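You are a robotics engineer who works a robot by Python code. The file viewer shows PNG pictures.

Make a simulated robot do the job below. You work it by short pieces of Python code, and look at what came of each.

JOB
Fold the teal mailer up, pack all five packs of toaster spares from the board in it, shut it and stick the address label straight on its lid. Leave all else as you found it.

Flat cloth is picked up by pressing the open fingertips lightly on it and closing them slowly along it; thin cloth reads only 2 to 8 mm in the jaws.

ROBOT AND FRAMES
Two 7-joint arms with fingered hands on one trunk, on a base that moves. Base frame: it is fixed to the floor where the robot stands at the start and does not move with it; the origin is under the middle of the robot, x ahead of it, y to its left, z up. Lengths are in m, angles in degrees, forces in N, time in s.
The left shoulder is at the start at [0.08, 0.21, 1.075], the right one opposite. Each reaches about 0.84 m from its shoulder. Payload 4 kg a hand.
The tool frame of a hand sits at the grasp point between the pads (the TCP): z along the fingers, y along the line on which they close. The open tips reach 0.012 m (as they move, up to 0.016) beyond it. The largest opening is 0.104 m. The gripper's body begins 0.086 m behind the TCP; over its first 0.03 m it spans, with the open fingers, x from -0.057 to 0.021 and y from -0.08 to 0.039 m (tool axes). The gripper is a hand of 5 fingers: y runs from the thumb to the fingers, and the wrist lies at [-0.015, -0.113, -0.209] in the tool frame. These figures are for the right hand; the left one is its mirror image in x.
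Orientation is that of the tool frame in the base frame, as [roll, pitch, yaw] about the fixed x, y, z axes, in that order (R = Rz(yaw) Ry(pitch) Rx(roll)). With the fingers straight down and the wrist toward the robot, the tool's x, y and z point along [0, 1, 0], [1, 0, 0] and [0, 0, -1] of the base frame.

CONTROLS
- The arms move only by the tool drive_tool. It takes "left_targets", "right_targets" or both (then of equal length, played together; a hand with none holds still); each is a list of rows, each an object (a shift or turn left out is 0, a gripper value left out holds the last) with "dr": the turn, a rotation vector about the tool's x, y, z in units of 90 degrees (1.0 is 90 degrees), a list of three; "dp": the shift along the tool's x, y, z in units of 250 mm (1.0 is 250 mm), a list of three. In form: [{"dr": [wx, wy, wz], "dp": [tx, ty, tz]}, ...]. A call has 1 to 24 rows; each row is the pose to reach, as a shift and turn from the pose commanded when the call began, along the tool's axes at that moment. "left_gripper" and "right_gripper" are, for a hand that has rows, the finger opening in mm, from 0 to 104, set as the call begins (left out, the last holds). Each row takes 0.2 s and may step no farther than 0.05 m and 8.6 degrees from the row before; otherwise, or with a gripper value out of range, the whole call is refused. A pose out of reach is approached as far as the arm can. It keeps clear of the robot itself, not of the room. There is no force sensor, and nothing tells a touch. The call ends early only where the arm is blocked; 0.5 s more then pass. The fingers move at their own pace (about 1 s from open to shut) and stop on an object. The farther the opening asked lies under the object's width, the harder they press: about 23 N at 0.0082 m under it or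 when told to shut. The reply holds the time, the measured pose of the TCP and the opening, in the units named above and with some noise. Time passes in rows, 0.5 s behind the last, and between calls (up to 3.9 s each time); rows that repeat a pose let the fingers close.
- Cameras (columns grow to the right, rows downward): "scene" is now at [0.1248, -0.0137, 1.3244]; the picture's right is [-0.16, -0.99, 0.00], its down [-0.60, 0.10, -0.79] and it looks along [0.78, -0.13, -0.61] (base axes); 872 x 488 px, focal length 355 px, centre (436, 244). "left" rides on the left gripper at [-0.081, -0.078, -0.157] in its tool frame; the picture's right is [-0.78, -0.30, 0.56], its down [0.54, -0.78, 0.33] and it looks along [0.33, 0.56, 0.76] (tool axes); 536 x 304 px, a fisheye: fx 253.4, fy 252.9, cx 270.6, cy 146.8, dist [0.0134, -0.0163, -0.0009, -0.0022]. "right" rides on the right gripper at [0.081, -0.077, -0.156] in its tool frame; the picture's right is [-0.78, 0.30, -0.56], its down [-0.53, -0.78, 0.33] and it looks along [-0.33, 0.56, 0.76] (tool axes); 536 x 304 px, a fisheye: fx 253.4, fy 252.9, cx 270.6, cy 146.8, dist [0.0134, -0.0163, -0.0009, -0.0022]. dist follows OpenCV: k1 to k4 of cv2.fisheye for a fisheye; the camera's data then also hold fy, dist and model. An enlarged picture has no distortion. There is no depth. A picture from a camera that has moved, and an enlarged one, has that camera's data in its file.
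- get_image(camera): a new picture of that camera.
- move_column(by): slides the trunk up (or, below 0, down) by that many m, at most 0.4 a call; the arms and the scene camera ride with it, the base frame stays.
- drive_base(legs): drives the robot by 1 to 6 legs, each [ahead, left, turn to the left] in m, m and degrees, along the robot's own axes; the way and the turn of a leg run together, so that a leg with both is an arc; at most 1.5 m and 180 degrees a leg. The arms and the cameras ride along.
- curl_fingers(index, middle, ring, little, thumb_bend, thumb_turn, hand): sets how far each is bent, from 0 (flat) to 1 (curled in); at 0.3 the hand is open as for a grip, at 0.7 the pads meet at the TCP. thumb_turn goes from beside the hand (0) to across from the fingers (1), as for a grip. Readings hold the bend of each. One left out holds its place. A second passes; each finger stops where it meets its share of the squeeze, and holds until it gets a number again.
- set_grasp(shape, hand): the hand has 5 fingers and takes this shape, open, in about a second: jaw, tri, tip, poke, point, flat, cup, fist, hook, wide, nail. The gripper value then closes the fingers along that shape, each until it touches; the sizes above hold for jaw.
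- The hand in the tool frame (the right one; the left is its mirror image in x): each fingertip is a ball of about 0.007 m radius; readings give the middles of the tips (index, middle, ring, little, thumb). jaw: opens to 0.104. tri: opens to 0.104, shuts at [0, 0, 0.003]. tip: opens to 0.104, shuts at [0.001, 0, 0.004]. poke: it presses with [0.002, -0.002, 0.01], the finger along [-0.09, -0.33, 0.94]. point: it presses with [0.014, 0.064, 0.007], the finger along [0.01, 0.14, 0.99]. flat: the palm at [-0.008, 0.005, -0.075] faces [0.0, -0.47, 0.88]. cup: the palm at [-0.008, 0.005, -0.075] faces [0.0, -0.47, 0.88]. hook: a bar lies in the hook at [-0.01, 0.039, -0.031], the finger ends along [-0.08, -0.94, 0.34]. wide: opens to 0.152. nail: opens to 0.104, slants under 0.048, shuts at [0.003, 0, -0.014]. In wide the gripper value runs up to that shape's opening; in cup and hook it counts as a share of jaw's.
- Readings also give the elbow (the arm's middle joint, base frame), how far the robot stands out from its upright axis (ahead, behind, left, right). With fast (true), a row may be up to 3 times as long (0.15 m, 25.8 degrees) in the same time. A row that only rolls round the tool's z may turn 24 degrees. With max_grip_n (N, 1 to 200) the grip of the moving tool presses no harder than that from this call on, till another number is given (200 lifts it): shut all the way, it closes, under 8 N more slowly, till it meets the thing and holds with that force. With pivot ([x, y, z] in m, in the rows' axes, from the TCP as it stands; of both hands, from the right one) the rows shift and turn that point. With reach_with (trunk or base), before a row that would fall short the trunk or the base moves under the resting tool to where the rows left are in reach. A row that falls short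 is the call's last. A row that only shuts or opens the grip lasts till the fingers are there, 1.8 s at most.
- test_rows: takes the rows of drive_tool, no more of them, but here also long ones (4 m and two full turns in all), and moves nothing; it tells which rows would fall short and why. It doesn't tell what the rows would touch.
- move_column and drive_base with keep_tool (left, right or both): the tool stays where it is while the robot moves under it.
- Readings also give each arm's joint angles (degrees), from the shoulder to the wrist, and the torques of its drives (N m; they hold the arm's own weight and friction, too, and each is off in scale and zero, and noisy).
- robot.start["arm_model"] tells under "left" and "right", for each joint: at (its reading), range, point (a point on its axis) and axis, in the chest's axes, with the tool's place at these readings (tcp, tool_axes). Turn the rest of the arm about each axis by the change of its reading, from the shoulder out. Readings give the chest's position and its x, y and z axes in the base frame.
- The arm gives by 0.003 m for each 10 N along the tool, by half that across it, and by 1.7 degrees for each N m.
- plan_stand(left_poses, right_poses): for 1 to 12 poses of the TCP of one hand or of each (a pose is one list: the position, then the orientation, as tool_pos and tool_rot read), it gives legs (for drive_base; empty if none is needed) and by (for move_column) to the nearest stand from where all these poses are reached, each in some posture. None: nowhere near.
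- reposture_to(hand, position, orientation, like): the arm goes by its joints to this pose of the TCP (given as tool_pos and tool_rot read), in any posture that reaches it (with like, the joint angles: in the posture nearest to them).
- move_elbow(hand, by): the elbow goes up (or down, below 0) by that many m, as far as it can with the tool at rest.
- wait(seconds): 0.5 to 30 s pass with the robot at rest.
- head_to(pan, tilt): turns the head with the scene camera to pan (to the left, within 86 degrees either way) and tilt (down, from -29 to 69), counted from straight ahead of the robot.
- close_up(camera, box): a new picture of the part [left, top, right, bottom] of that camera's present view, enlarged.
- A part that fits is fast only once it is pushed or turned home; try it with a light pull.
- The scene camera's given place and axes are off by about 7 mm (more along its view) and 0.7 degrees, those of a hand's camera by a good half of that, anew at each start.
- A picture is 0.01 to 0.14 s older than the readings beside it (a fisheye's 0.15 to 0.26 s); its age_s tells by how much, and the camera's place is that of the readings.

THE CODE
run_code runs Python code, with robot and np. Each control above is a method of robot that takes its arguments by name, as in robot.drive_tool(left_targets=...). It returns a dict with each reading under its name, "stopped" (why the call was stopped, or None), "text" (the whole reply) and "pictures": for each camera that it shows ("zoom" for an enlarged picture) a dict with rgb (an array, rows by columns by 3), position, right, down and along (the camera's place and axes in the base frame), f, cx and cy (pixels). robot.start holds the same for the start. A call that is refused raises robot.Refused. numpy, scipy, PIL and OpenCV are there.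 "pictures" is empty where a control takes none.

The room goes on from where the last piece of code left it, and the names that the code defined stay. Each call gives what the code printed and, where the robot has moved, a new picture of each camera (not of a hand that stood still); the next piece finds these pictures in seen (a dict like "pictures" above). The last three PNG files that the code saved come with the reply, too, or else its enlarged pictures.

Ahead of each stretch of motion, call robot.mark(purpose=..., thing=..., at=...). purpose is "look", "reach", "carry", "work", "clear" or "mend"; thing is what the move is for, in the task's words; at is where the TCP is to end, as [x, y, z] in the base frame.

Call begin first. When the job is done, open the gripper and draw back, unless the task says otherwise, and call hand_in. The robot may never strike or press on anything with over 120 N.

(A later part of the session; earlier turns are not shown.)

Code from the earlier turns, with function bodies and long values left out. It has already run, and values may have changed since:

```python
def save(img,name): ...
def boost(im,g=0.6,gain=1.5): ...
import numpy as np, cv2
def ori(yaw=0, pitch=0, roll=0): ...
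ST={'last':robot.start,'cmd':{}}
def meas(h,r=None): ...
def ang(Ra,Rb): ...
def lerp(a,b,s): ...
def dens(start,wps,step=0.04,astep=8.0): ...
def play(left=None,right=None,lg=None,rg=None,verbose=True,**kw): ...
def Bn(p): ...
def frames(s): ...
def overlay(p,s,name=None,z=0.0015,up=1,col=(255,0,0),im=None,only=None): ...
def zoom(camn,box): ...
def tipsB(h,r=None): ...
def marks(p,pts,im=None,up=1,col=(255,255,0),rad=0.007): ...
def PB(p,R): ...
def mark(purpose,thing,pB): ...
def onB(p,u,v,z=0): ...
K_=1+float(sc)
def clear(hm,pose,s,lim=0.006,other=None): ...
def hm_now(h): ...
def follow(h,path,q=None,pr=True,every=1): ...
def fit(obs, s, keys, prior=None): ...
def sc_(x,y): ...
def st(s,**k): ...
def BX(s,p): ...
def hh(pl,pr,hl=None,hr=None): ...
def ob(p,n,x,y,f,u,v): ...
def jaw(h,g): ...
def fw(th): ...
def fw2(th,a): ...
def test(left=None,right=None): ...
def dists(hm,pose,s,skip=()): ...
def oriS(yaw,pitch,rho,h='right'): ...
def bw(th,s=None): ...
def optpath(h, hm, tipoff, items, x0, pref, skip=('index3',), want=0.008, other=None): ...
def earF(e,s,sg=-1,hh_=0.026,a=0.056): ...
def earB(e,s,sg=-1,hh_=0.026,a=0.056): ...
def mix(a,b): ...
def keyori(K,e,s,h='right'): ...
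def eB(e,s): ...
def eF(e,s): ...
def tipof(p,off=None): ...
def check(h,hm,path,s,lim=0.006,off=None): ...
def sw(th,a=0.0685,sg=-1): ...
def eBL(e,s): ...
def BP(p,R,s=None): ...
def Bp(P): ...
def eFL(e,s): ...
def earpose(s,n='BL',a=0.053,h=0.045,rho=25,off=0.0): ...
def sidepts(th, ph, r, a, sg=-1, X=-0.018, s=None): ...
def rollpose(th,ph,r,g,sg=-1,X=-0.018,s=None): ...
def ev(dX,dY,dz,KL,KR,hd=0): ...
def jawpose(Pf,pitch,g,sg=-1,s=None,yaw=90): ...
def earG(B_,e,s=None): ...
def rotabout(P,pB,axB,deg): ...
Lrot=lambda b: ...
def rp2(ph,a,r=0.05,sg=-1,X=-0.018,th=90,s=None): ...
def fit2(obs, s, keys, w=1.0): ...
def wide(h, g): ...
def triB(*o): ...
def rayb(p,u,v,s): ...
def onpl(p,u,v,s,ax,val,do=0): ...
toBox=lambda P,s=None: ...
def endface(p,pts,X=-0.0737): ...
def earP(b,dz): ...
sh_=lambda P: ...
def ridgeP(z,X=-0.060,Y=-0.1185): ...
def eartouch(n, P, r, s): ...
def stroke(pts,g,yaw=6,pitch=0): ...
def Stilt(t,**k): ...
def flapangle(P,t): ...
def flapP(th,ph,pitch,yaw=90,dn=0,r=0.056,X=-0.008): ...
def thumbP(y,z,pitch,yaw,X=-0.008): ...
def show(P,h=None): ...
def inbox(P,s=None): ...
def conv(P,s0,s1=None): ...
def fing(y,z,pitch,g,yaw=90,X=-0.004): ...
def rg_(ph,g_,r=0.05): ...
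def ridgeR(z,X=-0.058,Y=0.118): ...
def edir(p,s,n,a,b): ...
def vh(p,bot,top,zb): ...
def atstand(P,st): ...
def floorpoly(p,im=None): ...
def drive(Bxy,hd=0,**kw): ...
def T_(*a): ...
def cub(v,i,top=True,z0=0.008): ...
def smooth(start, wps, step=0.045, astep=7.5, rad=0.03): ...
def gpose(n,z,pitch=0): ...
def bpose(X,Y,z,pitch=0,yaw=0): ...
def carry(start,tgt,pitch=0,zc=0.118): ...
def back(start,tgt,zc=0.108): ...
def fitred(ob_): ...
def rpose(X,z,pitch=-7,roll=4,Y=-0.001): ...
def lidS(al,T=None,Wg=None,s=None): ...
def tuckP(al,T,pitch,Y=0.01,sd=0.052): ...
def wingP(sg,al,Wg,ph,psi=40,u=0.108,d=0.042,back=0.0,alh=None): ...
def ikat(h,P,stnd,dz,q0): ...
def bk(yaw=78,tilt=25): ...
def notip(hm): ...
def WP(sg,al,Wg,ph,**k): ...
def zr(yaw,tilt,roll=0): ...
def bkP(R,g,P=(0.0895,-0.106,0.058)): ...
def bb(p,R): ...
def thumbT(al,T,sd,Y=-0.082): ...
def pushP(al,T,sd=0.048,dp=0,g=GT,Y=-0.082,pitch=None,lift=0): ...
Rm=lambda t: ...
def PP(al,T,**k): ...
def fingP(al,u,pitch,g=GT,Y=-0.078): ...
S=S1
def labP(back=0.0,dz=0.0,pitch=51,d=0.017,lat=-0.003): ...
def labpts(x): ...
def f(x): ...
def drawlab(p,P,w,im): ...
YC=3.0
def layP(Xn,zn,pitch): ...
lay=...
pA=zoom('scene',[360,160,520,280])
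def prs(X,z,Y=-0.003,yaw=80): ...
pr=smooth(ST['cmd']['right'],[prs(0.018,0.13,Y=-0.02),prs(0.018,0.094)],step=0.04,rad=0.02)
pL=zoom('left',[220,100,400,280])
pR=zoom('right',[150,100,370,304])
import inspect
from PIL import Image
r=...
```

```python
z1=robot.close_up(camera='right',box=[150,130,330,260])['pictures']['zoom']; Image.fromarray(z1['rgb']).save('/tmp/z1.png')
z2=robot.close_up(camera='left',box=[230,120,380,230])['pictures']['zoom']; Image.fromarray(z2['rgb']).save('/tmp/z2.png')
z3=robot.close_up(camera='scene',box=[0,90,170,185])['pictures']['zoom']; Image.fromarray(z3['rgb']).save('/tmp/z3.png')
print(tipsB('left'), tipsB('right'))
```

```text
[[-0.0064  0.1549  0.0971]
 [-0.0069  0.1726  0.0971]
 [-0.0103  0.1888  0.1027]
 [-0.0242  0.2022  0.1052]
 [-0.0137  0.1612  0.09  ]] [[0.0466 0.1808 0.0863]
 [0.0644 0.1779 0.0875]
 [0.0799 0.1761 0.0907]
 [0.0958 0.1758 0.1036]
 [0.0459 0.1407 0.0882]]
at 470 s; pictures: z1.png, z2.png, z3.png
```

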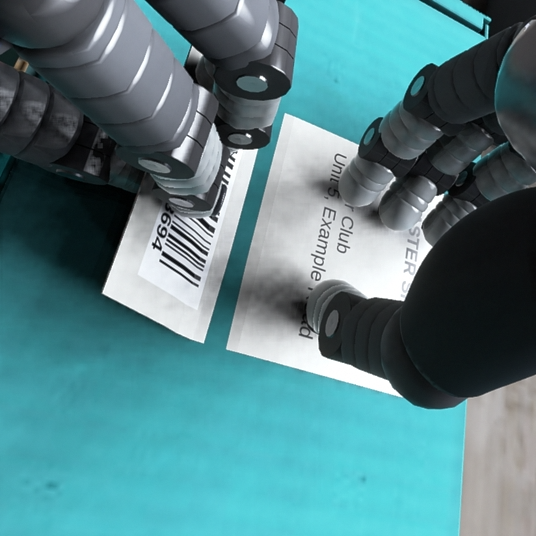

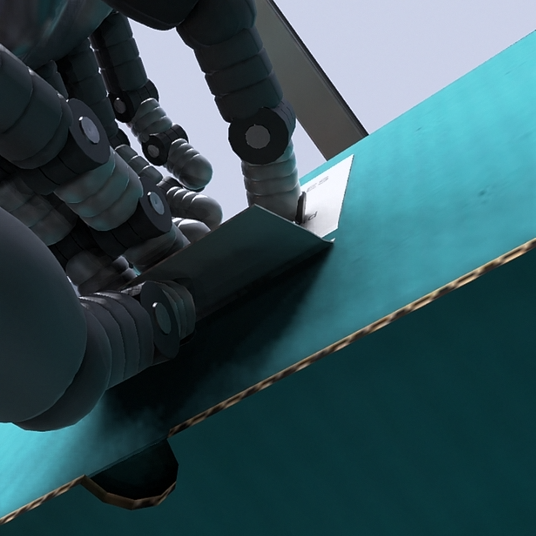

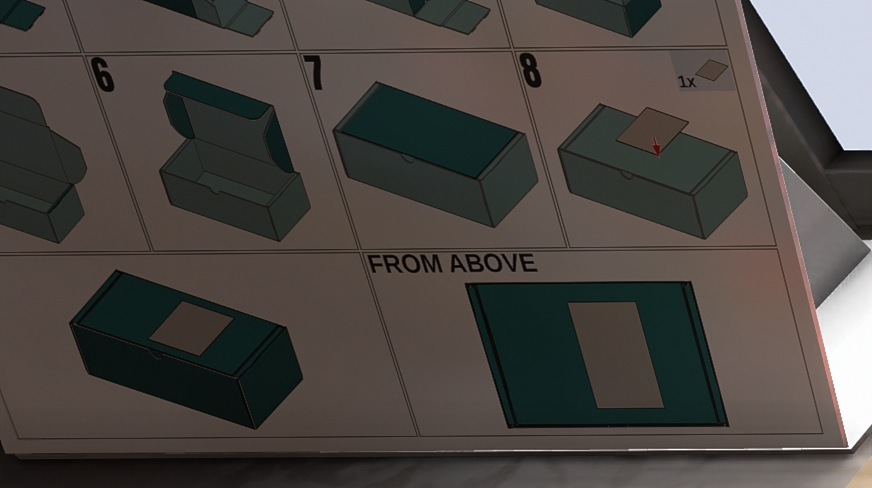

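```python
R52=ori(3,52)
c0=ST['cmd']['left']
p1=[bb((-0.047,-0.002,0.1010),R52),bb((-0.051,-0.002,0.1035),R52),bb((-0.060,-0.002,0.1045),R52)]
p2=smooth(p1[-1],[bb((-0.098,0.0,0.106),R52),bb((-0.105,0.08,0.14),ori(-5,50)),bb((-0.09,0.23,0.18),ori(-15,45))],step=0.035,rad=0.02)
relL=p1+p2
test(left=relL)
check('left',jaw('left',14),relL,S,0.004,off=False)
for p in relL: print(np.round(inbox(p)[0],3))
```

```text
every row is in reach
left fingertips at the last pose, as now bent (base frame): [[0.464, 0.309, 0.94], [0.461, 0.325, 0.94], [0.455, 0.34, 0.945], [0.44, 0.352, 0.95], [0.455, 0.312, 0.934]]
left 0 [-0.015  0.159  0.101] F:thumb2:-2 lid:thumb2:-0 T:thumb2:-0
left 1 [-0.019  0.159  0.103] F:thumb2:-1 lid:thumb3:3 T:thumb3:3
left 2 [-0.028  0.159  0.105] F:thumb3:1
[-0.047 -0.002  0.101]
[-0.051 -0.002  0.103]
[-0.06  -0.002  0.105]
[-0.079 -0.001  0.105]
[-0.1    0.018  0.114]
[-0.102  0.048  0.127]
[-0.104  0.079  0.139]
[-0.102  0.11   0.148]
[-0.099  0.142  0.156]
[-0.096  0.173  0.165]
[-0.093  0.205  0.173]
[-0.091  0.222  0.178]
[-0.09  0.23  0.18]
at 470 s; pictures: scene
```

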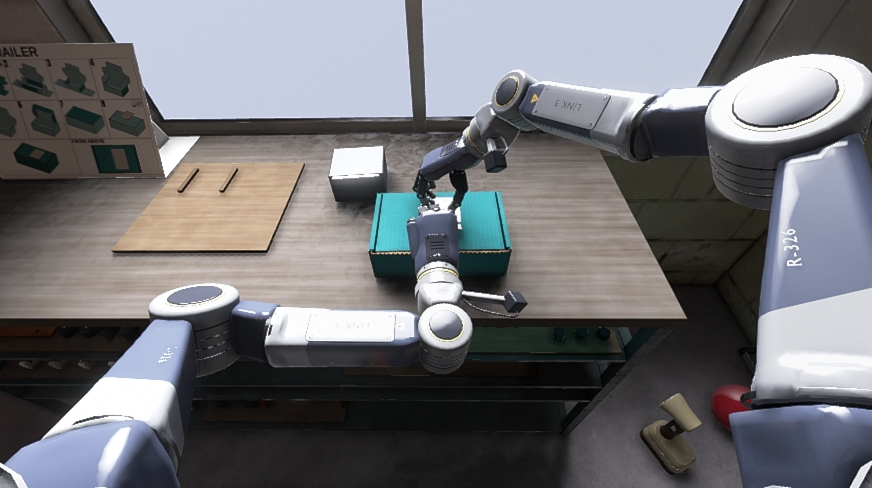

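```python
p1=[bb((-0.049,-0.002,0.1025),R52),bb((-0.056,-0.002,0.1075),R52),bb((-0.066,-0.002,0.113),R52)]
p2=smooth(p1[-1],[bb((-0.098,0.0,0.122),R52),bb((-0.105,0.08,0.145),ori(-5,50)),bb((-0.09,0.23,0.18),ori(-15,45))],step=0.035,rad=0.02)
relL=p1+p2
check('left',jaw('left',10),relL,S,0.004,off=False)
mark('clear','address label',Bn(relL[-1][0]))
r=play(left=relL,lg=10)
z1=robot.close_up(camera='right',box=[150,110,340,270])['pictures']['zoom']; Image.fromarray(z1['rgb']).save('/tmp/z1.png')
z2=robot.close_up(camera='scene',box=[350,170,530,290])['pictures']['zoom']; Image.fromarray(z2['rgb']).save('/tmp/z2.png')
```

```text
left 0 [-0.017  0.159  0.103] F:thumb2:0 lid:thumb2:3 T:thumb2:3
left err mm (bench axes) [0.6 0.  0.2] deg 0.4 gap 0.0092 q [84.5, 91.3, -107.7, 127.1, -19.7, -29.2, 105.5]
at 473 s; pictures: scene, right, left, z1.png, z2.png
```

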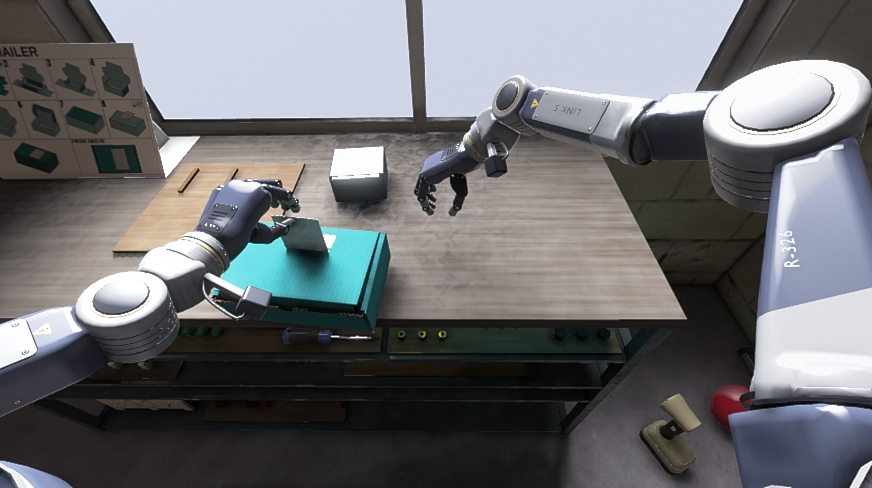

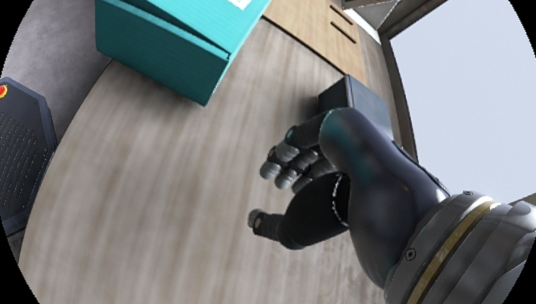

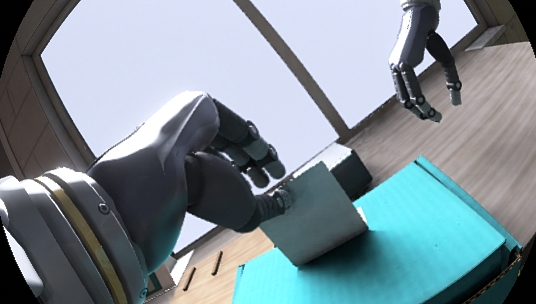

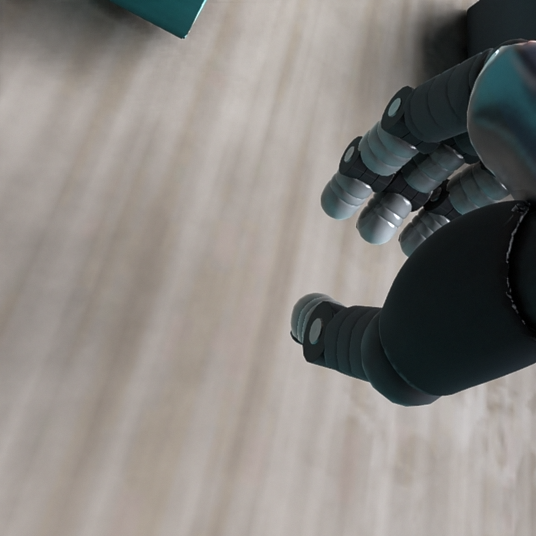

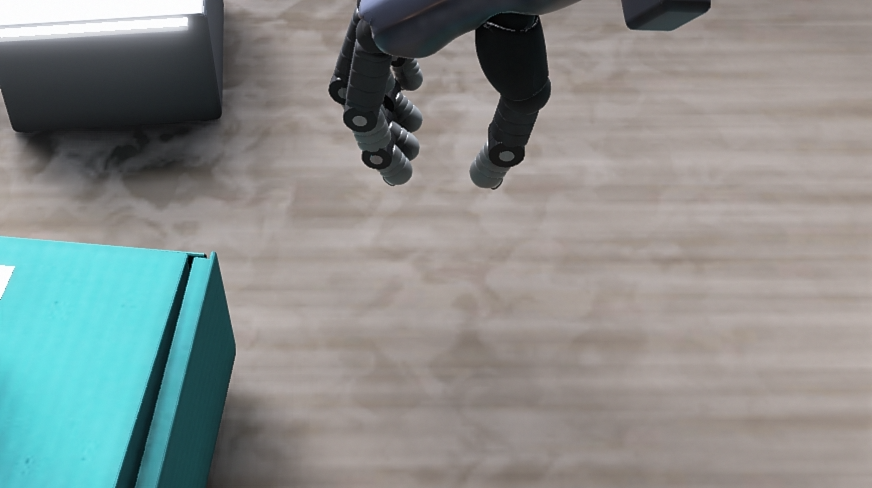

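```python
z1=robot.close_up(camera='scene',box=[190,180,410,350])['pictures']['zoom']; Image.fromarray(z1['rgb']).save('/tmp/z1.png')
z2=robot.close_up(camera='left',box=[220,130,400,290])['pictures']['zoom']; Image.fromarray(z2['rgb']).save('/tmp/z2.png')
z3=robot.close_up(camera='right',box=[80,0,290,130])['pictures']['zoom']; Image.fromarray(z3['rgb']).save('/tmp/z3.png')
print(r['text'])
print(tipsB('left'))
```

```text
time_s: 473.3
left_tool_pos: [0.4589, 0.3135, 0.9402]
left_tool_rot: [135.3, -0.1, 104.8]
left_finger_gap: 0.0092
left_shape: wide
left_bend: [0.69, 0.68, 0.68, 0.71, 0.65, 1.0]
left_fingertips: [[-0.0069, 0.008, 0.0035], [0.0112, 0.0104, 0.0047], [0.0277, 0.0105, -0.0009], [0.0423, 0.007, -0.0119], [-0.0013, -0.0138, 0.0032]]
left_joint angles: [84.5, 91.3, -107.7, 127.1, -19.7, -29.2, 105.5]
left_joint torques: [0.9, 7.2, 5.33, 2.52, -1.02, -0.62, 0.21]
left_elbow: [-0.0463, 0.3571, 1.0816]
right_tool_pos: [0.6666, 0.165, 0.8464]
right_tool_rot: [178.8, -0.3, -160.6]
right_finger_gap: 0.0244
right_shape: jaw
right_bend: [0.6, 0.6, 0.6, 0.6, 0.61, 1.0]
right_fingertips: [[0.0062, 0.0202, 0.0049], [-0.0118, 0.0201, 0.0037], [-0.0274, 0.0209, 0.0005], [-0.0431, 0.0233, -0.0124], [0.0003, -0.021, 0.0031]]
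right_joint angles: [10.7, 102.1, -124.1, 47.8, -20.7, 54.4, 112.5]
right_joint torques: [-0.45, 16.47, 3.32, -2.7, 0.59, -0.5, 0.13]
right_elbow: [0.5818, -0.196, 1.1421]
left joints allow a turn about the tool's z of: [120.0, -110.0]
trunk travel left (down, up): [-0.444, 0.396]
robot x, y, heading: [0.127, -0.1295, 29.5]
stands out: [0.679, 0.27, 0.578, 0.356]
chest position: [0.1306, -0.1276, 1.0705]
chest axes: [[0.8707, 0.4919, -0.0028], [-0.4919, 0.8707, -0.001], [0.002, 0.0023, 1.0]]
head pan, tilt: [-0.1, 48.0]
[[-0.0548  0.382   0.1833]
 [-0.048   0.399   0.1842]
 [-0.0479  0.4159  0.1883]
 [-0.0543  0.4325  0.1937]
 [-0.0687  0.3912  0.1682]]
at 473 s; pictures: z1.png, z2.png, z3.png
```

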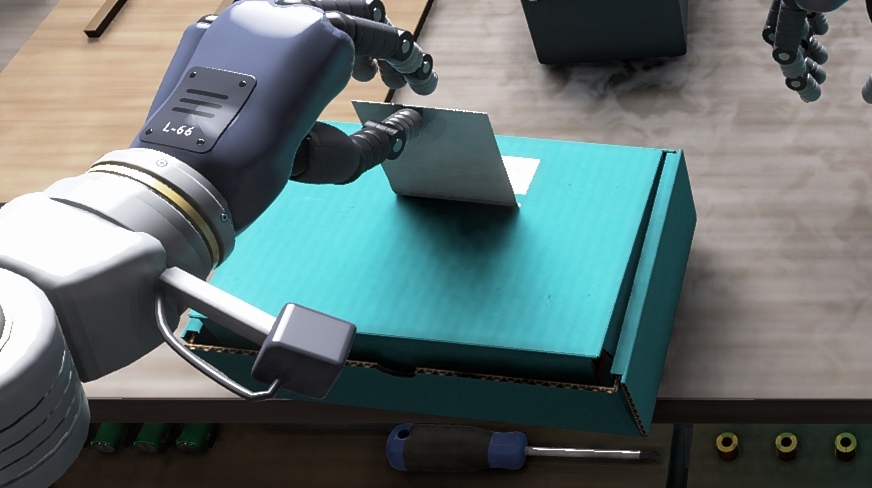

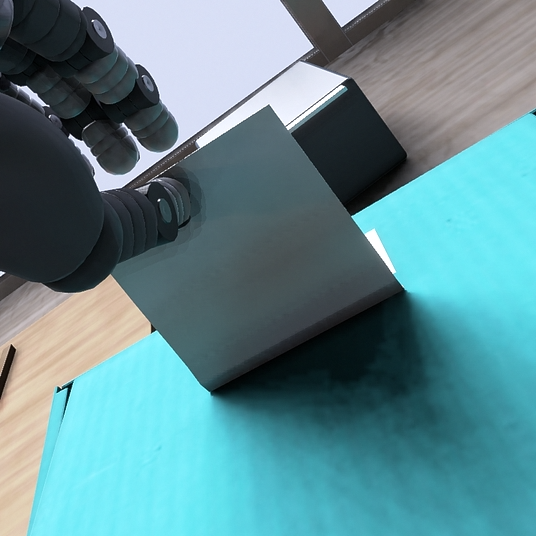

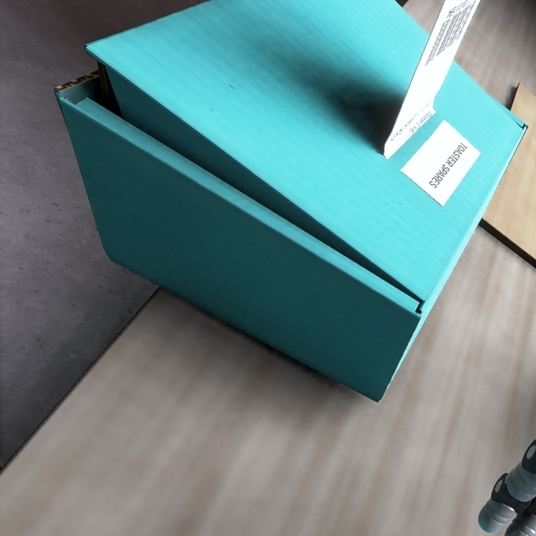

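```python
z1=robot.close_up(camera='scene',box=[255,195,345,260])['pictures']['zoom']; Image.fromarray(z1['rgb']).save('/tmp/z1.png')
z2=robot.close_up(camera='left',box=[245,155,325,235])['pictures']['zoom']; Image.fromarray(z2['rgb']).save('/tmp/z2.png')
z3=robot.close_up(camera='right',box=[190,0,280,50])['pictures']['zoom']; Image.fromarray(z3['rgb']).save('/tmp/z3.png')
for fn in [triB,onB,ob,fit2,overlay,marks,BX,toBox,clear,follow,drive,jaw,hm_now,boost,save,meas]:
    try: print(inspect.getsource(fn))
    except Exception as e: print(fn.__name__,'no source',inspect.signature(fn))
```

```text
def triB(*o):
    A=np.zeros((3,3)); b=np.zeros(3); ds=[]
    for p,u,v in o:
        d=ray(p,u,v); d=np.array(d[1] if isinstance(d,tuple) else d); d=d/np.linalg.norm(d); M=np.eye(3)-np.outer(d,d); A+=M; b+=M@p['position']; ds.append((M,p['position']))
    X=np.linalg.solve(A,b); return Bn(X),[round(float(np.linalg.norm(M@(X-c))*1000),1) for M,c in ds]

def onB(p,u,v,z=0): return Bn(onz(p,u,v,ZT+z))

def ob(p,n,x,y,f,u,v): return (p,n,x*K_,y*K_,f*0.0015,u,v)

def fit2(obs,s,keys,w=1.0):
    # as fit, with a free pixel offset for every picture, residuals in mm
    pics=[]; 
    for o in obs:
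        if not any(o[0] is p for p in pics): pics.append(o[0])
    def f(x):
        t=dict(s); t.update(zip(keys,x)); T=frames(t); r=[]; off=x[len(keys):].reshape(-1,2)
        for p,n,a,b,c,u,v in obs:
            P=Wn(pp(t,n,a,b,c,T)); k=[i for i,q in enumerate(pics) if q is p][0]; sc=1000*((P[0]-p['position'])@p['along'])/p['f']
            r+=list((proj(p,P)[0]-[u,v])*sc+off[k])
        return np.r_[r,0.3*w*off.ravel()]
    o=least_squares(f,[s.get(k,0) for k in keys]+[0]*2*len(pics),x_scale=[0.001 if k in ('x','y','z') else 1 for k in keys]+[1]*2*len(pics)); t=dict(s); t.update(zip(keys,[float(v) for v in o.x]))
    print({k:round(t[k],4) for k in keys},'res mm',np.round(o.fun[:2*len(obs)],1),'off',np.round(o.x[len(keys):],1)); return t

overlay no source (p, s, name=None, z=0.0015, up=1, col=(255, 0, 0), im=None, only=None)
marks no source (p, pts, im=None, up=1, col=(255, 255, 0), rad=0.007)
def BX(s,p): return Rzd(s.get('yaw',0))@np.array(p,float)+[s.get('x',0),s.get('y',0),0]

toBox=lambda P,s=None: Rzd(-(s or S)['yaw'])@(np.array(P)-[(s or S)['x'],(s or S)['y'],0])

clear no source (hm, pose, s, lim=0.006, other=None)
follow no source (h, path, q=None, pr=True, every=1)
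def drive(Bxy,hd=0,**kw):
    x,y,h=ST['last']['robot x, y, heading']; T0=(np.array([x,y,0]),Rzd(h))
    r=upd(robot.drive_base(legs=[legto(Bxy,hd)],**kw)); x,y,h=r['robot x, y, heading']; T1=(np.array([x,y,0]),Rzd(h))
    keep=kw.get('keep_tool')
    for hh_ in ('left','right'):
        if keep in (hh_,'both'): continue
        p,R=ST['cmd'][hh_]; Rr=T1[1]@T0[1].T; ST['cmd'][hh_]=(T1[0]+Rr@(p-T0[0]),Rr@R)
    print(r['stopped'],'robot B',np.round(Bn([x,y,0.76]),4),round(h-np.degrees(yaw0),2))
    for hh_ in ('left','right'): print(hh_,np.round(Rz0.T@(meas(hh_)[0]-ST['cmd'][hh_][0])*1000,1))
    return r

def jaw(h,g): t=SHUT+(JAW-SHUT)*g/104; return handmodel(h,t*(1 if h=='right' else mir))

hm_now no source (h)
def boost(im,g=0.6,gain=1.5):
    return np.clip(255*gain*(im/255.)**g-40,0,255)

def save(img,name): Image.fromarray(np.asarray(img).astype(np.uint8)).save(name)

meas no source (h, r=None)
at 473 s; pictures: z1.png, z2.png, z3.png
```

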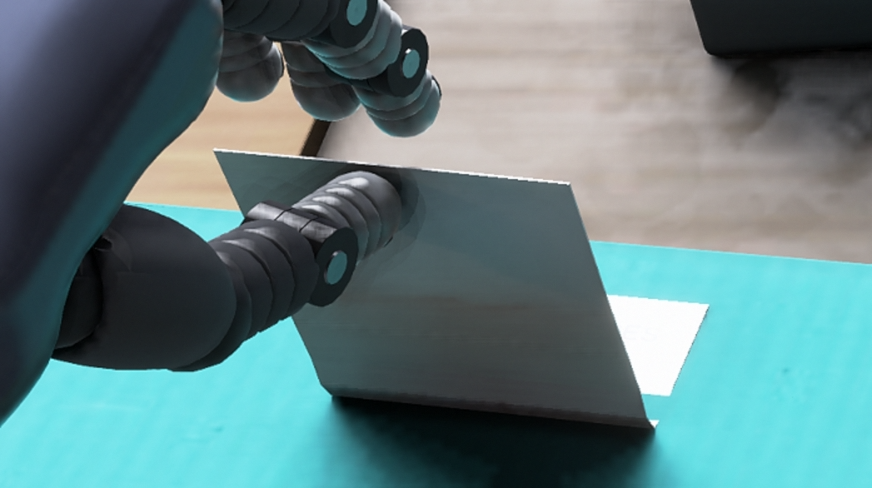

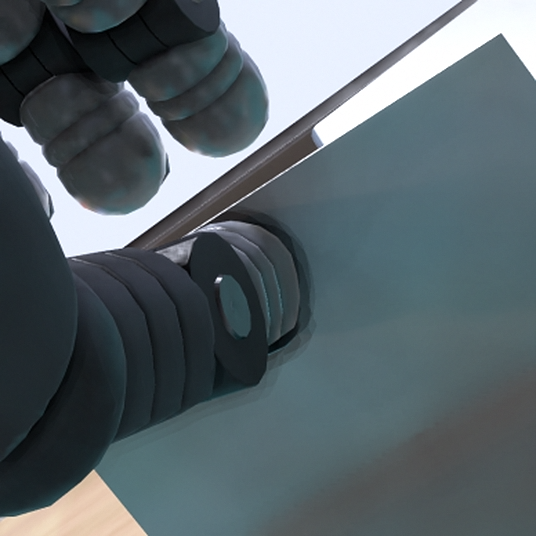

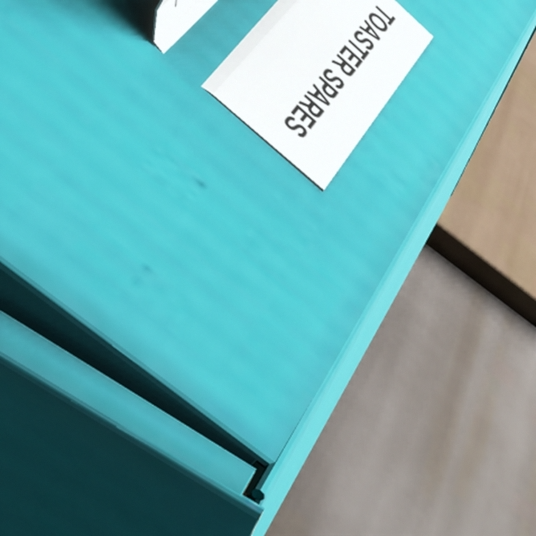

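```python
za=robot.close_up(camera='scene',box=[190,180,410,350])['pictures']['zoom']
zb=robot.close_up(camera='left',box=[220,130,400,290])['pictures']['zoom']
zc=robot.close_up(camera='right',box=[80,0,290,130])['pictures']['zoom']
for nm,o in dict(topR=[(za,487,114),(zb,271,104)],botR=[(za,517,206),(zb,405,291),(zc,385,157)],botL=[(za,398,194),(zb,211,391)],farR=[(za,540,159),(zb,374,229),(zc,443,205)],
                 lidFR=[(za,599,358),(zc,85,47)],lidBR=[(za,664,151),(zc,421,305)],wallBRtop=[(za,682,150),(zc,420,318)],wallBRbot=[(za,696,218),(zc,378,402)],FRtop=[(za,619,392),(zc,55,90)],FRbot=[(za,645,435),(zc,103,250)]).items():
    print(nm,*[np.round(x,4) for x in triB(*o)])
print(tipsB('left'))
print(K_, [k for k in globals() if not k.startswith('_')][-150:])
```

```text
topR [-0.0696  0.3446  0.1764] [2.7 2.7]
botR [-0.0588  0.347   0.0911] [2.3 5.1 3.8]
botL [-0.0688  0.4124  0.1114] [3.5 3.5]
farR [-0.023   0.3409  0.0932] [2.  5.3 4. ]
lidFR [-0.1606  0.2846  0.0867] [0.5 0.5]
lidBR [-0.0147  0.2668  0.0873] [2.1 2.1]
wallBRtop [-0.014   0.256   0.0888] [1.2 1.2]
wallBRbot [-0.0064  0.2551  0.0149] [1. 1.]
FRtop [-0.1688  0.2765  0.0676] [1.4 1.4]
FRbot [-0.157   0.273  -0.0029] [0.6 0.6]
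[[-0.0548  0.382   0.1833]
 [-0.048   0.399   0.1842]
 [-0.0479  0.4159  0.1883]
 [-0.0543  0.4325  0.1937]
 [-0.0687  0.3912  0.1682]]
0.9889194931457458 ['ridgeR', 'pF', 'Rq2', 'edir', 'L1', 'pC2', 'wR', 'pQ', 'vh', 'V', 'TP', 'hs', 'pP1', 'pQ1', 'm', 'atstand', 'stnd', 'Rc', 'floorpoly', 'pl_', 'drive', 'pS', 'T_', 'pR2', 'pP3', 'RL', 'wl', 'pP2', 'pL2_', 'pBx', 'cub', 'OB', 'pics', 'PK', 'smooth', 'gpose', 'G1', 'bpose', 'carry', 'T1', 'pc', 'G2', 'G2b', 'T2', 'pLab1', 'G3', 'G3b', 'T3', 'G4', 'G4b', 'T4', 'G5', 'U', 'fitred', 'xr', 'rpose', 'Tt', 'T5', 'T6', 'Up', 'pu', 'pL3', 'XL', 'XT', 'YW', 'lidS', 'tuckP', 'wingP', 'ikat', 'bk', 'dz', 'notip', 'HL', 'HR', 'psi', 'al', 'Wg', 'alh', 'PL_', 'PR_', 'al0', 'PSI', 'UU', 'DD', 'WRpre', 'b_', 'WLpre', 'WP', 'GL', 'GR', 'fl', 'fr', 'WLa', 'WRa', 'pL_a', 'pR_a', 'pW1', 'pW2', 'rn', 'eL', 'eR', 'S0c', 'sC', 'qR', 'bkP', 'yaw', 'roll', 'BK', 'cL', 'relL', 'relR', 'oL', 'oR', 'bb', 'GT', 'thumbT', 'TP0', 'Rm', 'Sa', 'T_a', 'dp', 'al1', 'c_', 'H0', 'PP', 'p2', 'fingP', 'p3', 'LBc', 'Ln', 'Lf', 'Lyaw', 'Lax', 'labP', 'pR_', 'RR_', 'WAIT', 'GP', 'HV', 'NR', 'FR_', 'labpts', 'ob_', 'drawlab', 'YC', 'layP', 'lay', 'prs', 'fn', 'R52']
at 473 s; pictures: 922_zoom.png, 923_zoom.png, 924_zoom.png
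```

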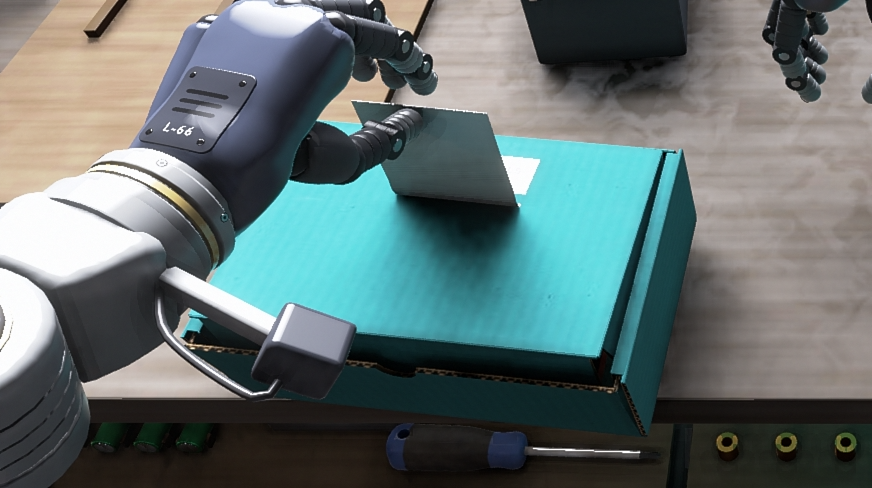

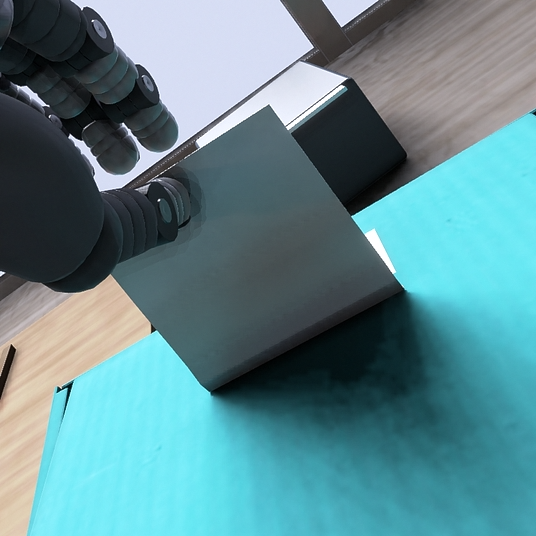

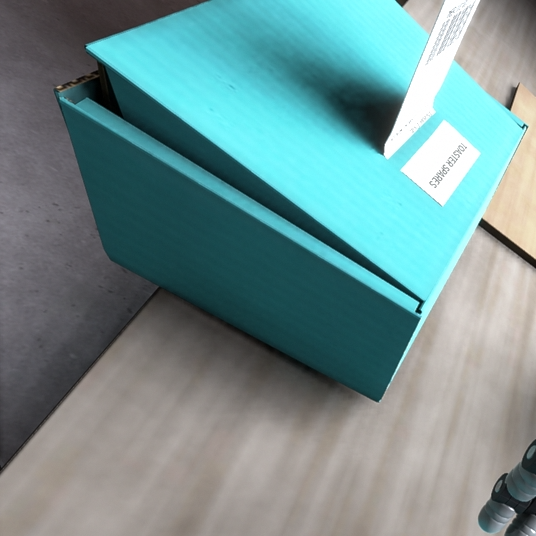

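```python
TH=np.array([-0.0013,-0.0138,0.0032])
def thP(p,yaw,pitch,off=None):
    R=ori(yaw,pitch); return PB(np.array(p,float)-R@(TH if off is None else off),R)
c0=ST['cmd']['left']; pB_,RB_=Bp(c0); th0=pB_+RB_@TH; print(th0, ang(RB_,ori(-14.03,45)))
A1=thP(th0+[0.045,-0.018,-0.001],-12,63)
A2=thP(th0+[0.080,-0.033,-0.003],-10,80)
pA=smooth(c0,[A1],step=0.008,astep=3.5); pB2=smooth(A1,[A2],step=0.008,astep=3.5)
print(len(pA),len(pB2))
test(left=pA+pB2)
follow('left',pA+pB2,every=3)
S1=dict(S); S1.update(x=-0.0675,y=0.383,yaw=-6.8,lid=83)
S2=dict(S1); S2.update(x=-0.01,y=0.35)
hmL=hm_now('left')
print(clear(hmL,A1,dict(S1,x=-0.045,y=0.367),0.02), '|', clear(hmL,A2,S2,0.02))
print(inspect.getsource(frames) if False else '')
```

```text
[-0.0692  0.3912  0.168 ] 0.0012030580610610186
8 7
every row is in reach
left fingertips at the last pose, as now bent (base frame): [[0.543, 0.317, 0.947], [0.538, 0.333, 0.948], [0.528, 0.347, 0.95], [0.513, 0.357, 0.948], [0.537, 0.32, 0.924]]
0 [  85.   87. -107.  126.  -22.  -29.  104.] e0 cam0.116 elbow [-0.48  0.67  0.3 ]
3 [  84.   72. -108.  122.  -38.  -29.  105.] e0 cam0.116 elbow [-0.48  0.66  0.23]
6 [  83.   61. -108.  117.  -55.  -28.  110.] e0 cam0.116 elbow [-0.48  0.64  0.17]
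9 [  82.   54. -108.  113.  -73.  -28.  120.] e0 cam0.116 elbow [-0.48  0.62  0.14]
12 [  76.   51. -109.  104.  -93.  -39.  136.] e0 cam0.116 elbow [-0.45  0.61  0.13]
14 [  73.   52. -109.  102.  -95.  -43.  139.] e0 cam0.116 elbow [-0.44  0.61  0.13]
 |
at 473 s; pictures: scene
```

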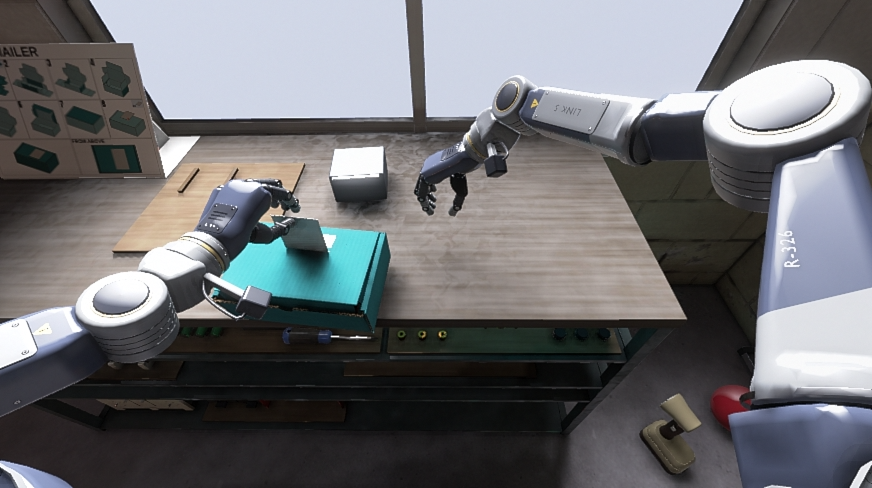

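```python
mark('mend','address label',Bn(A1[0]))
r=play(left=pA)
def look3(bs=[190,170,410,340],bl=[220,130,400,290],br=[80,0,330,150]):
    out=[]
    for i,(c,b) in enumerate((('scene',bs),('left',bl),('right',br))):
        if b is None: out.append(None); continue
        z=robot.close_up(camera=c,box=b)['pictures']['zoom']; save(z['rgb'],f'/tmp/z{i+1}.png'); out.append(z)
    return out
za,zb,zc=look3()
```

```text
left err mm (bench axes) [-0.7  0.5 -0.8] deg 0.8 gap 0.011 q [83.5, 59.9, -107.5, 117.6, -55.4, -27.9, 108.2]
at 475 s; pictures: scene, left, z1.png, z2.png, z3.png
```

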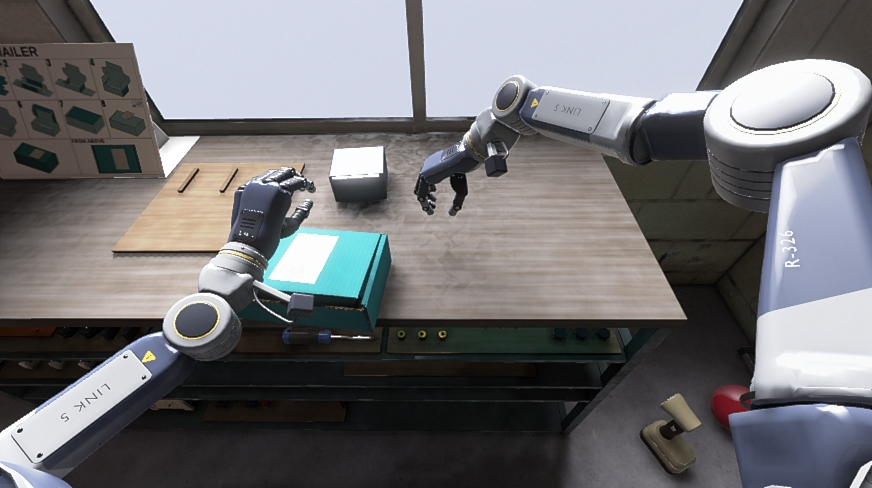

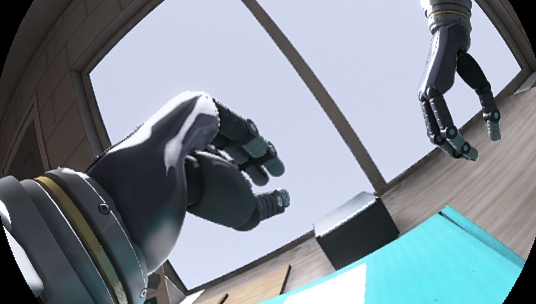

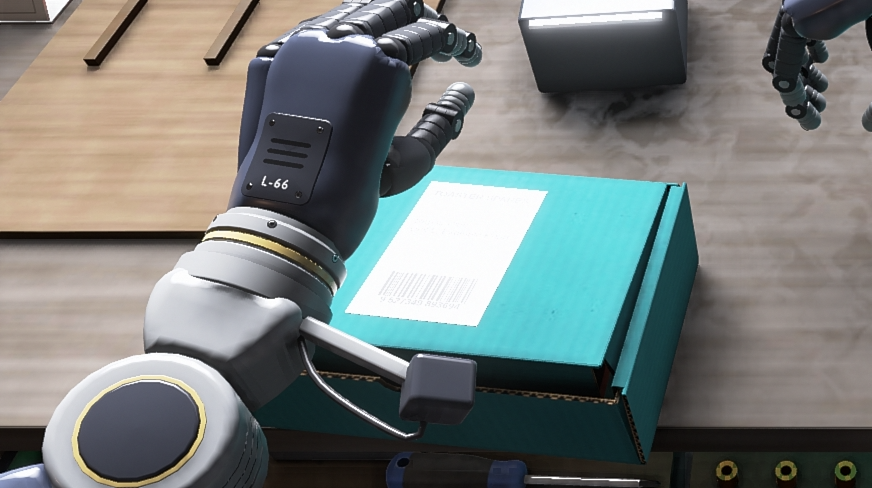

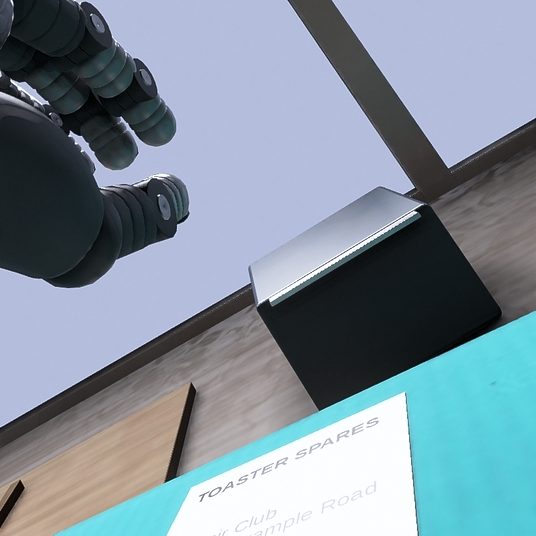

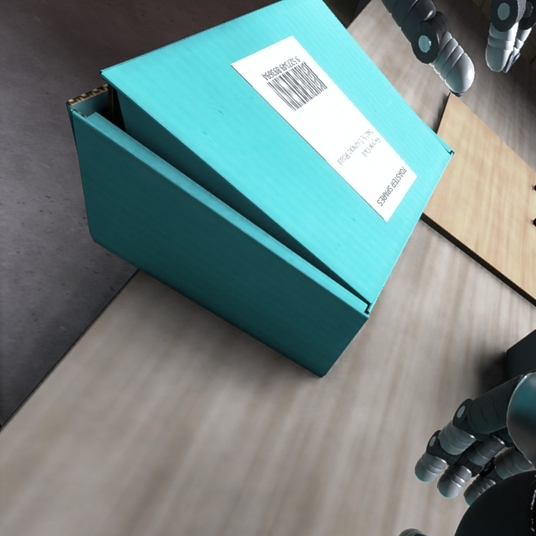

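```python
Q={}
for nm,o in dict(labNR=[(za,477,325),(zc,231,65)],labNL=[(za,345,313),(zc,295,36)],labFR=[(za,547,191),(zc,386,222)],labFL=[(za,431,181),(zc,416,176)],
                 lidFR=[(za,600,367),(zc,101,71)],lidBR=[(za,668,184),(zc,368,306)],wallBRtop=[(za,685,184),(zc,368,317)],wallBRbot=[(za,699,262),(zc,322,377)],FRtop=[(za,618,402),(zc,67,101)],FRbot=[(za,644,463),(zc,95,241)]).items():
    Q[nm]=triB(*o)[0]; print(nm,*[np.round(x,4) for x in triB(*o)])
for a,b in (('labFR','labNR'),('labFL','labNL'),('lidBR','lidFR'),('wallBRtop','FRtop'),('wallBRbot','FRbot')):
    d=Q[a]-Q[b]; print(a,b,round(np.linalg.norm(d),4),'yaw',round(np.degrees(np.arctan2(d[1],d[0])),2),'slope',round(np.degrees(np.arcsin(d[2]/np.linalg.norm(d))),2))
print(onB(za,699,262),onB(za,644,463),onB(zc,322,377),onB(zc,95,241))
T=frames(S); print(T.keys())
S1=dict(S); S1.update(x=-0.066,y=0.383,yaw=-6.5,lid=79)
try:
    im=overlay(za,S1,name='/tmp/o1.png'); im=overlay(zc,S1,name='/tmp/o2.png')
except Exception as e: print(e)
```

```text
labNR [-0.1247  0.3559  0.0879] [0.6 0.6]
labNL [-0.1153  0.4324  0.0864] [0.6 0.6]
labFR [-0.0146  0.3415  0.0761] [1.4 1.4]
labFL [-0.0054  0.4176  0.0744] [1.3 1.3]
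lidFR [-0.1508  0.2848  0.0897] [0.5 0.5]
lidBR [-0.0066  0.2664  0.0745] [2.1 2.1]
wallBRtop [-0.0056  0.2564  0.0753] [0.7 0.7]
wallBRbot [-0.0065  0.2551 -0.0002] [0.4 0.4]
FRtop [-0.161   0.2767  0.0721] [0.8 0.8]
FRbot [-0.1552  0.274  -0.0061] [0.7 0.7]
labFR labNR 0.1116 yaw -7.42 slope -6.06
labFL labNL 0.1116 yaw -7.68 slope -6.2
lidBR lidFR 0.1461 yaw -7.28 slope -5.95
wallBRtop FRtop 0.1567 yaw -7.48 slope 1.17
wallBRbot FRbot 0.15 yaw -7.25 slope 2.27
[-0.0071  0.2547  0.    ] [-0.1588  0.2721  0.    ] [-0.0063  0.2554  0.    ] [-0.1522  0.2702  0.    ]
dict_keys(['base', 'F', 'FL', 'FR', 'B', 'BL', 'BR', 'lid', 'WL', 'WR', 'T', 'L', 'L1', 'L2', 'R', 'R1', 'R2'])
at 475 s; pictures: o1.png, o2.png
```

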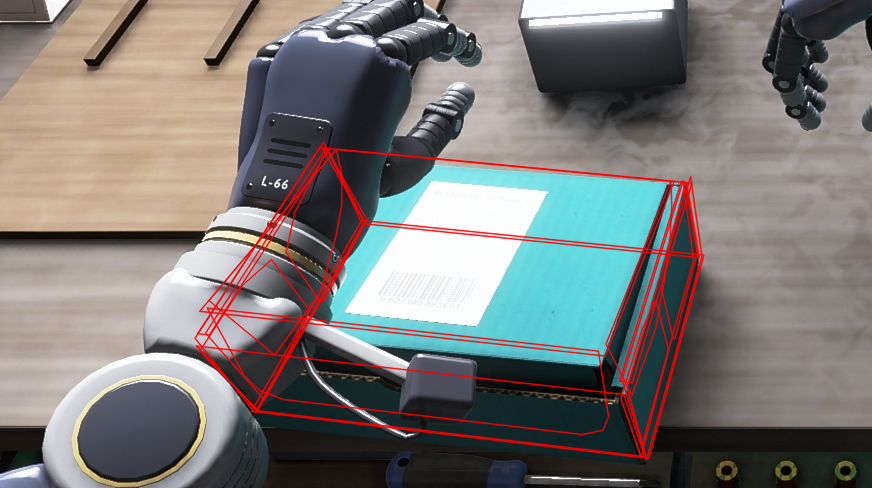

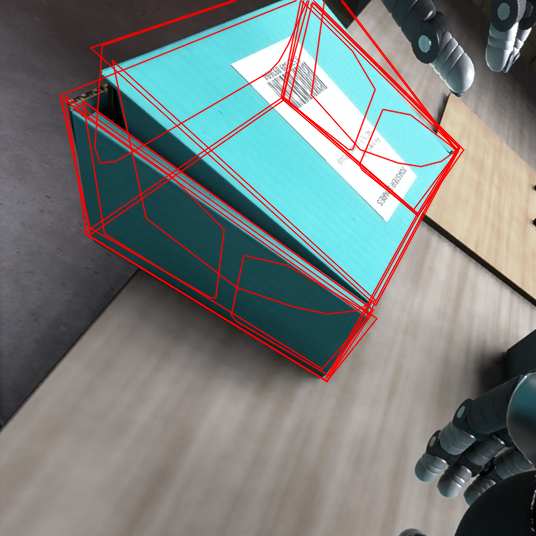

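```python
S_old=dict(S)
S=dict(S); S.update(x=-0.0675,y=0.3835,yaw=-7.3,lid=81.5)
print([ (k,np.round(toBox(Q[k]),4)) for k in ('labNR','labNL','labFR','labFL')])
cL=ST['cmd']['left']; cR=ST['cmd']['right']
Lend=PB(np.array([-0.075,0.63,0.215]),ori(5,50))
pL=smooth(cL,[Lend],step=0.04)
hov=prs(-0.040,0.118,Y=0.0)
pR=smooth(cR,[PB(np.array([0.02,0.21,0.135]),Bp(lerp(cR,hov,0.25))[1]),prs(-0.038,0.135,Y=-0.02),hov],step=0.035,rad=0.03)
dn=[prs(-0.040,z,Y=0.0) for z in (0.108,0.100,0.094,0.089,0.0855,0.0835)]
print(len(pL),len(pR))
test(left=pL,right=pR); test(right=pR+dn)
follow('right',pR+dn,every=4); follow('left',pL,every=3)
hmR=hm_now('right')
for i,p in enumerate(pR): print(i,np.round(Bn(p[0]),3),clear(hmR,p,S,0.012))
```

```text
[('labNR', array([-0.0532, -0.0347,  0.0879])), ('labNL', array([-0.0537,  0.0424,  0.0864])), ('labFR', array([ 0.0578, -0.0349,  0.0761])), ('labFL', array([0.0573, 0.0417, 0.0744]))]
9 11
every row is in reach
left fingertips at the last pose, as now bent (base frame): [[0.342, 0.517, 0.983], [0.333, 0.531, 0.984], [0.322, 0.543, 0.986], [0.307, 0.551, 0.996], [0.326, 0.513, 0.965]]
right fingertips at the last pose, as now bent (base frame): [[0.409, 0.307, 0.875], [0.426, 0.31, 0.875], [0.441, 0.314, 0.879], [0.457, 0.319, 0.891], [0.423, 0.268, 0.876]]
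every row is in reach
right fingertips at the last pose, as now bent (base frame): [[0.409, 0.307, 0.841], [0.426, 0.31, 0.841], [0.441, 0.314, 0.845], [0.457, 0.319, 0.857], [0.423, 0.268, 0.841]]
0 [  12.  100. -113.   50.  -34.   56.  120.] e0 cam0.111 elbow [-0.19 -0.13  0.37]
4 [   8.  102. -101.   65.  -58.   50.  152.] e0 cam0.116 elbow [-0.19 -0.11  0.37]
8 [ -11.  116. -125.   71.  -45.   32.  170.] e0 cam0.116 elbow [-0.22 -0.01  0.45]
12 [ -18.  114. -133.   67.  -40.   28.  168.] e0 cam0.116 elbow [-0.22  0.02  0.44]
16 [ -19.  113. -135.   67.  -38.   26.  167.] e0 cam0.116 elbow [-0.22  0.03  0.44]
0 [  86.   63. -108.  118.  -55.  -27.  112.] e0 cam0.116 elbow [-0.49  0.64  0.18]
3 [  97.   83. -109.  118.  -55.  -26.  132.] e0 cam0.116 elbow [-0.54  0.66  0.28]
6 [ 106.   92. -104.  112.  -59.  -15.  147.] e0 cam0.116 elbow [-0.59  0.65  0.32]
8 [ 106.  100. -108.  109.  -69.  -18.  163.] e0 cam0.116 elbow [-0.59  0.65  0.37]
0 [0.043 0.172 0.097] 
1 [0.03  0.193 0.118] 
2 [0.014 0.216 0.132] 
3 [-0.005  0.242  0.135] 
4 [-0.026  0.267  0.135] 
5 [-0.046  0.292  0.135] 
6 [-0.066  0.317  0.135] 
7 [-0.086  0.342  0.135] 
8 [-0.104  0.368  0.132] 
9 [-0.107  0.382  0.124] 
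10 [-0.107  0.389  0.118]
at 475 s; pictures: scene
```

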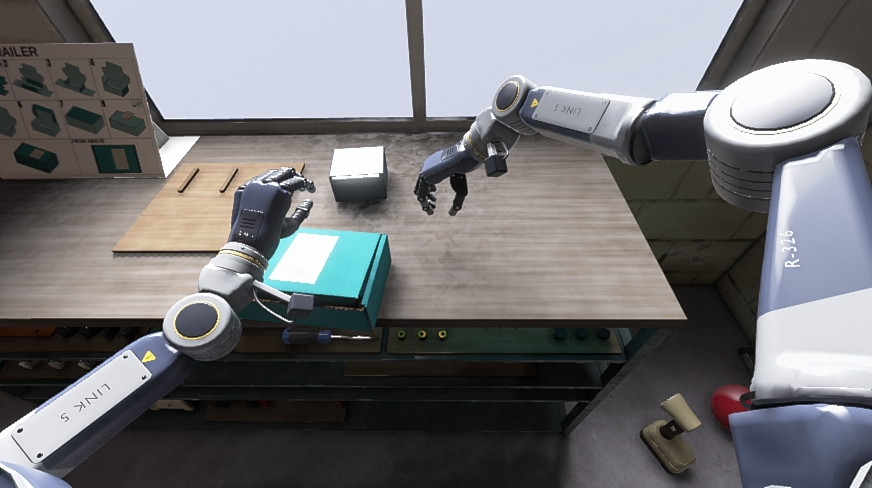

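```python
print([j['range'] for j in robot.start['arm_model']['right']['joints']] if 'joints' in robot.start['arm_model']['right'] else robot.start['arm_model']['right'].keys())
for yw,pt in ((60,1),(70,1),(80,1),(95,1),(80,10)):
    h_=bb((-0.040,0,0.118),ori(yw,pt))
    p_=smooth(cR,[PB(np.array([0.02,0.21,0.135]),Bp(lerp(cR,h_,0.25))[1]),bb((-0.038,-0.02,0.135),ori(yw,pt)),h_],step=0.035,rad=0.03)
    print(yw,pt); follow('right',p_,every=10)
```

```text
dict_keys(['at', 'range', 'point', 'axis', 'slides', 'tcp', 'tool_axes'])
60 1
0 [  13.  100. -113.   51.  -36.   55.  122.] e0 cam0.112 elbow [-0.19 -0.13  0.37]
7 [ -15.  123. -142.   71.  -26.   26.  171.] e10 cam0.116 elbow [-0.24  0.    0.49]
8 [ -21.  123. -146.   70.  -20.   25.  171.] e13 cam0.116 elbow [-0.25  0.03  0.49]
9 [ -21.  123. -146.   71.  -19.   22.  171.] e9 cam0.116 elbow [-0.25  0.03  0.49]
10 [ -22.  122. -146.   70.  -20.   22.  171.] e9 cam0.116 elbow [-0.25  0.03  0.48]
70 1
0 [  13.   99. -110.   50.  -38.   56.  123.] e0 cam0.111 elbow [-0.19 -0.13  0.36]
8 [ -19.  123. -141.   71.  -28.   26.  171.] e5 cam0.116 elbow [-0.25  0.02  0.49]
10 [ -24.  122. -146.   69.  -25.   24.  171.] e2 cam0.116 elbow [-0.25  0.04  0.48]
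80 1
0 [  12.  100. -113.   50.  -34.   56.  120.] e0 cam0.111 elbow [-0.19 -0.13  0.37]
10 [ -16.  115. -130.   67.  -41.   30.  169.] e0 cam0.116 elbow [-0.22  0.01  0.45]
95 1
0 [  12.   99. -113.   49.  -35.   57.  120.] e0 cam0.110 elbow [-0.19 -0.13  0.37]
10 [ -10.  101. -106.   60.  -56.   47.  153.] e0 cam0.116 elbow [-0.19 -0.01  0.37]
80 10
0 [  13.   99. -113.   50.  -34.   55.  120.] e0 cam0.111 elbow [-0.19 -0.13  0.37]
10 [ -14.  118. -135.   75.  -28.   15.  158.] e0 cam0.116 elbow [-0.23  0.    0.46]
at 475 s; pictures: none, as the robot has not moved
```

```python
def pr2(X,z,Y=0.003): return prs(X,z,Y=Y,yaw=93)
hov=pr2(-0.038,0.116)
pR=smooth(cR,[PB(np.array([0.02,0.21,0.135]),Bp(lerp(cR,hov,0.25))[1]),pr2(-0.036,0.135,Y=-0.02),hov],step=0.035,rad=0.03)
pL=smooth(cL,[Lend],step=0.045)
pLs=pL+[pL[-1]]*(len(pR)-len(pL))
hmL=jaw('left',60)
for i,(a,b) in enumerate(zip(pLs,pR)):
    print(i,clear(hmR,b,S,0.03,other=(hmL,a)),'| L',clear(hmL,a,S,0.02))
dn=[pr2(-0.038,z) for z in (0.107,0.100,0.094,0.089,0.0855,0.0835)]
test(left=pLs+[pLs[-1]]*len(dn),right=pR+dn)
```

```text
0  | L 
1  | L 
2  | L 
3  | L 
4  | L 
5  | L 
6  | L 
7  | L 
8 lid:index3:25 | L 
9 lid:index3:16 T:index3:27 | L 
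10 lid:index3:10 T:index3:23 | L 
every row is in reach
left fingertips at the last pose, as now bent (base frame): [[0.342, 0.517, 0.983], [0.333, 0.531, 0.984], [0.322, 0.543, 0.986], [0.307, 0.551, 0.996], [0.326, 0.513, 0.965]]
right fingertips at the last pose, as now bent (base frame): [[0.406, 0.308, 0.841], [0.422, 0.315, 0.841], [0.436, 0.322, 0.845], [0.45, 0.33, 0.857], [0.428, 0.273, 0.841]]
at 475 s; pictures: scene
```

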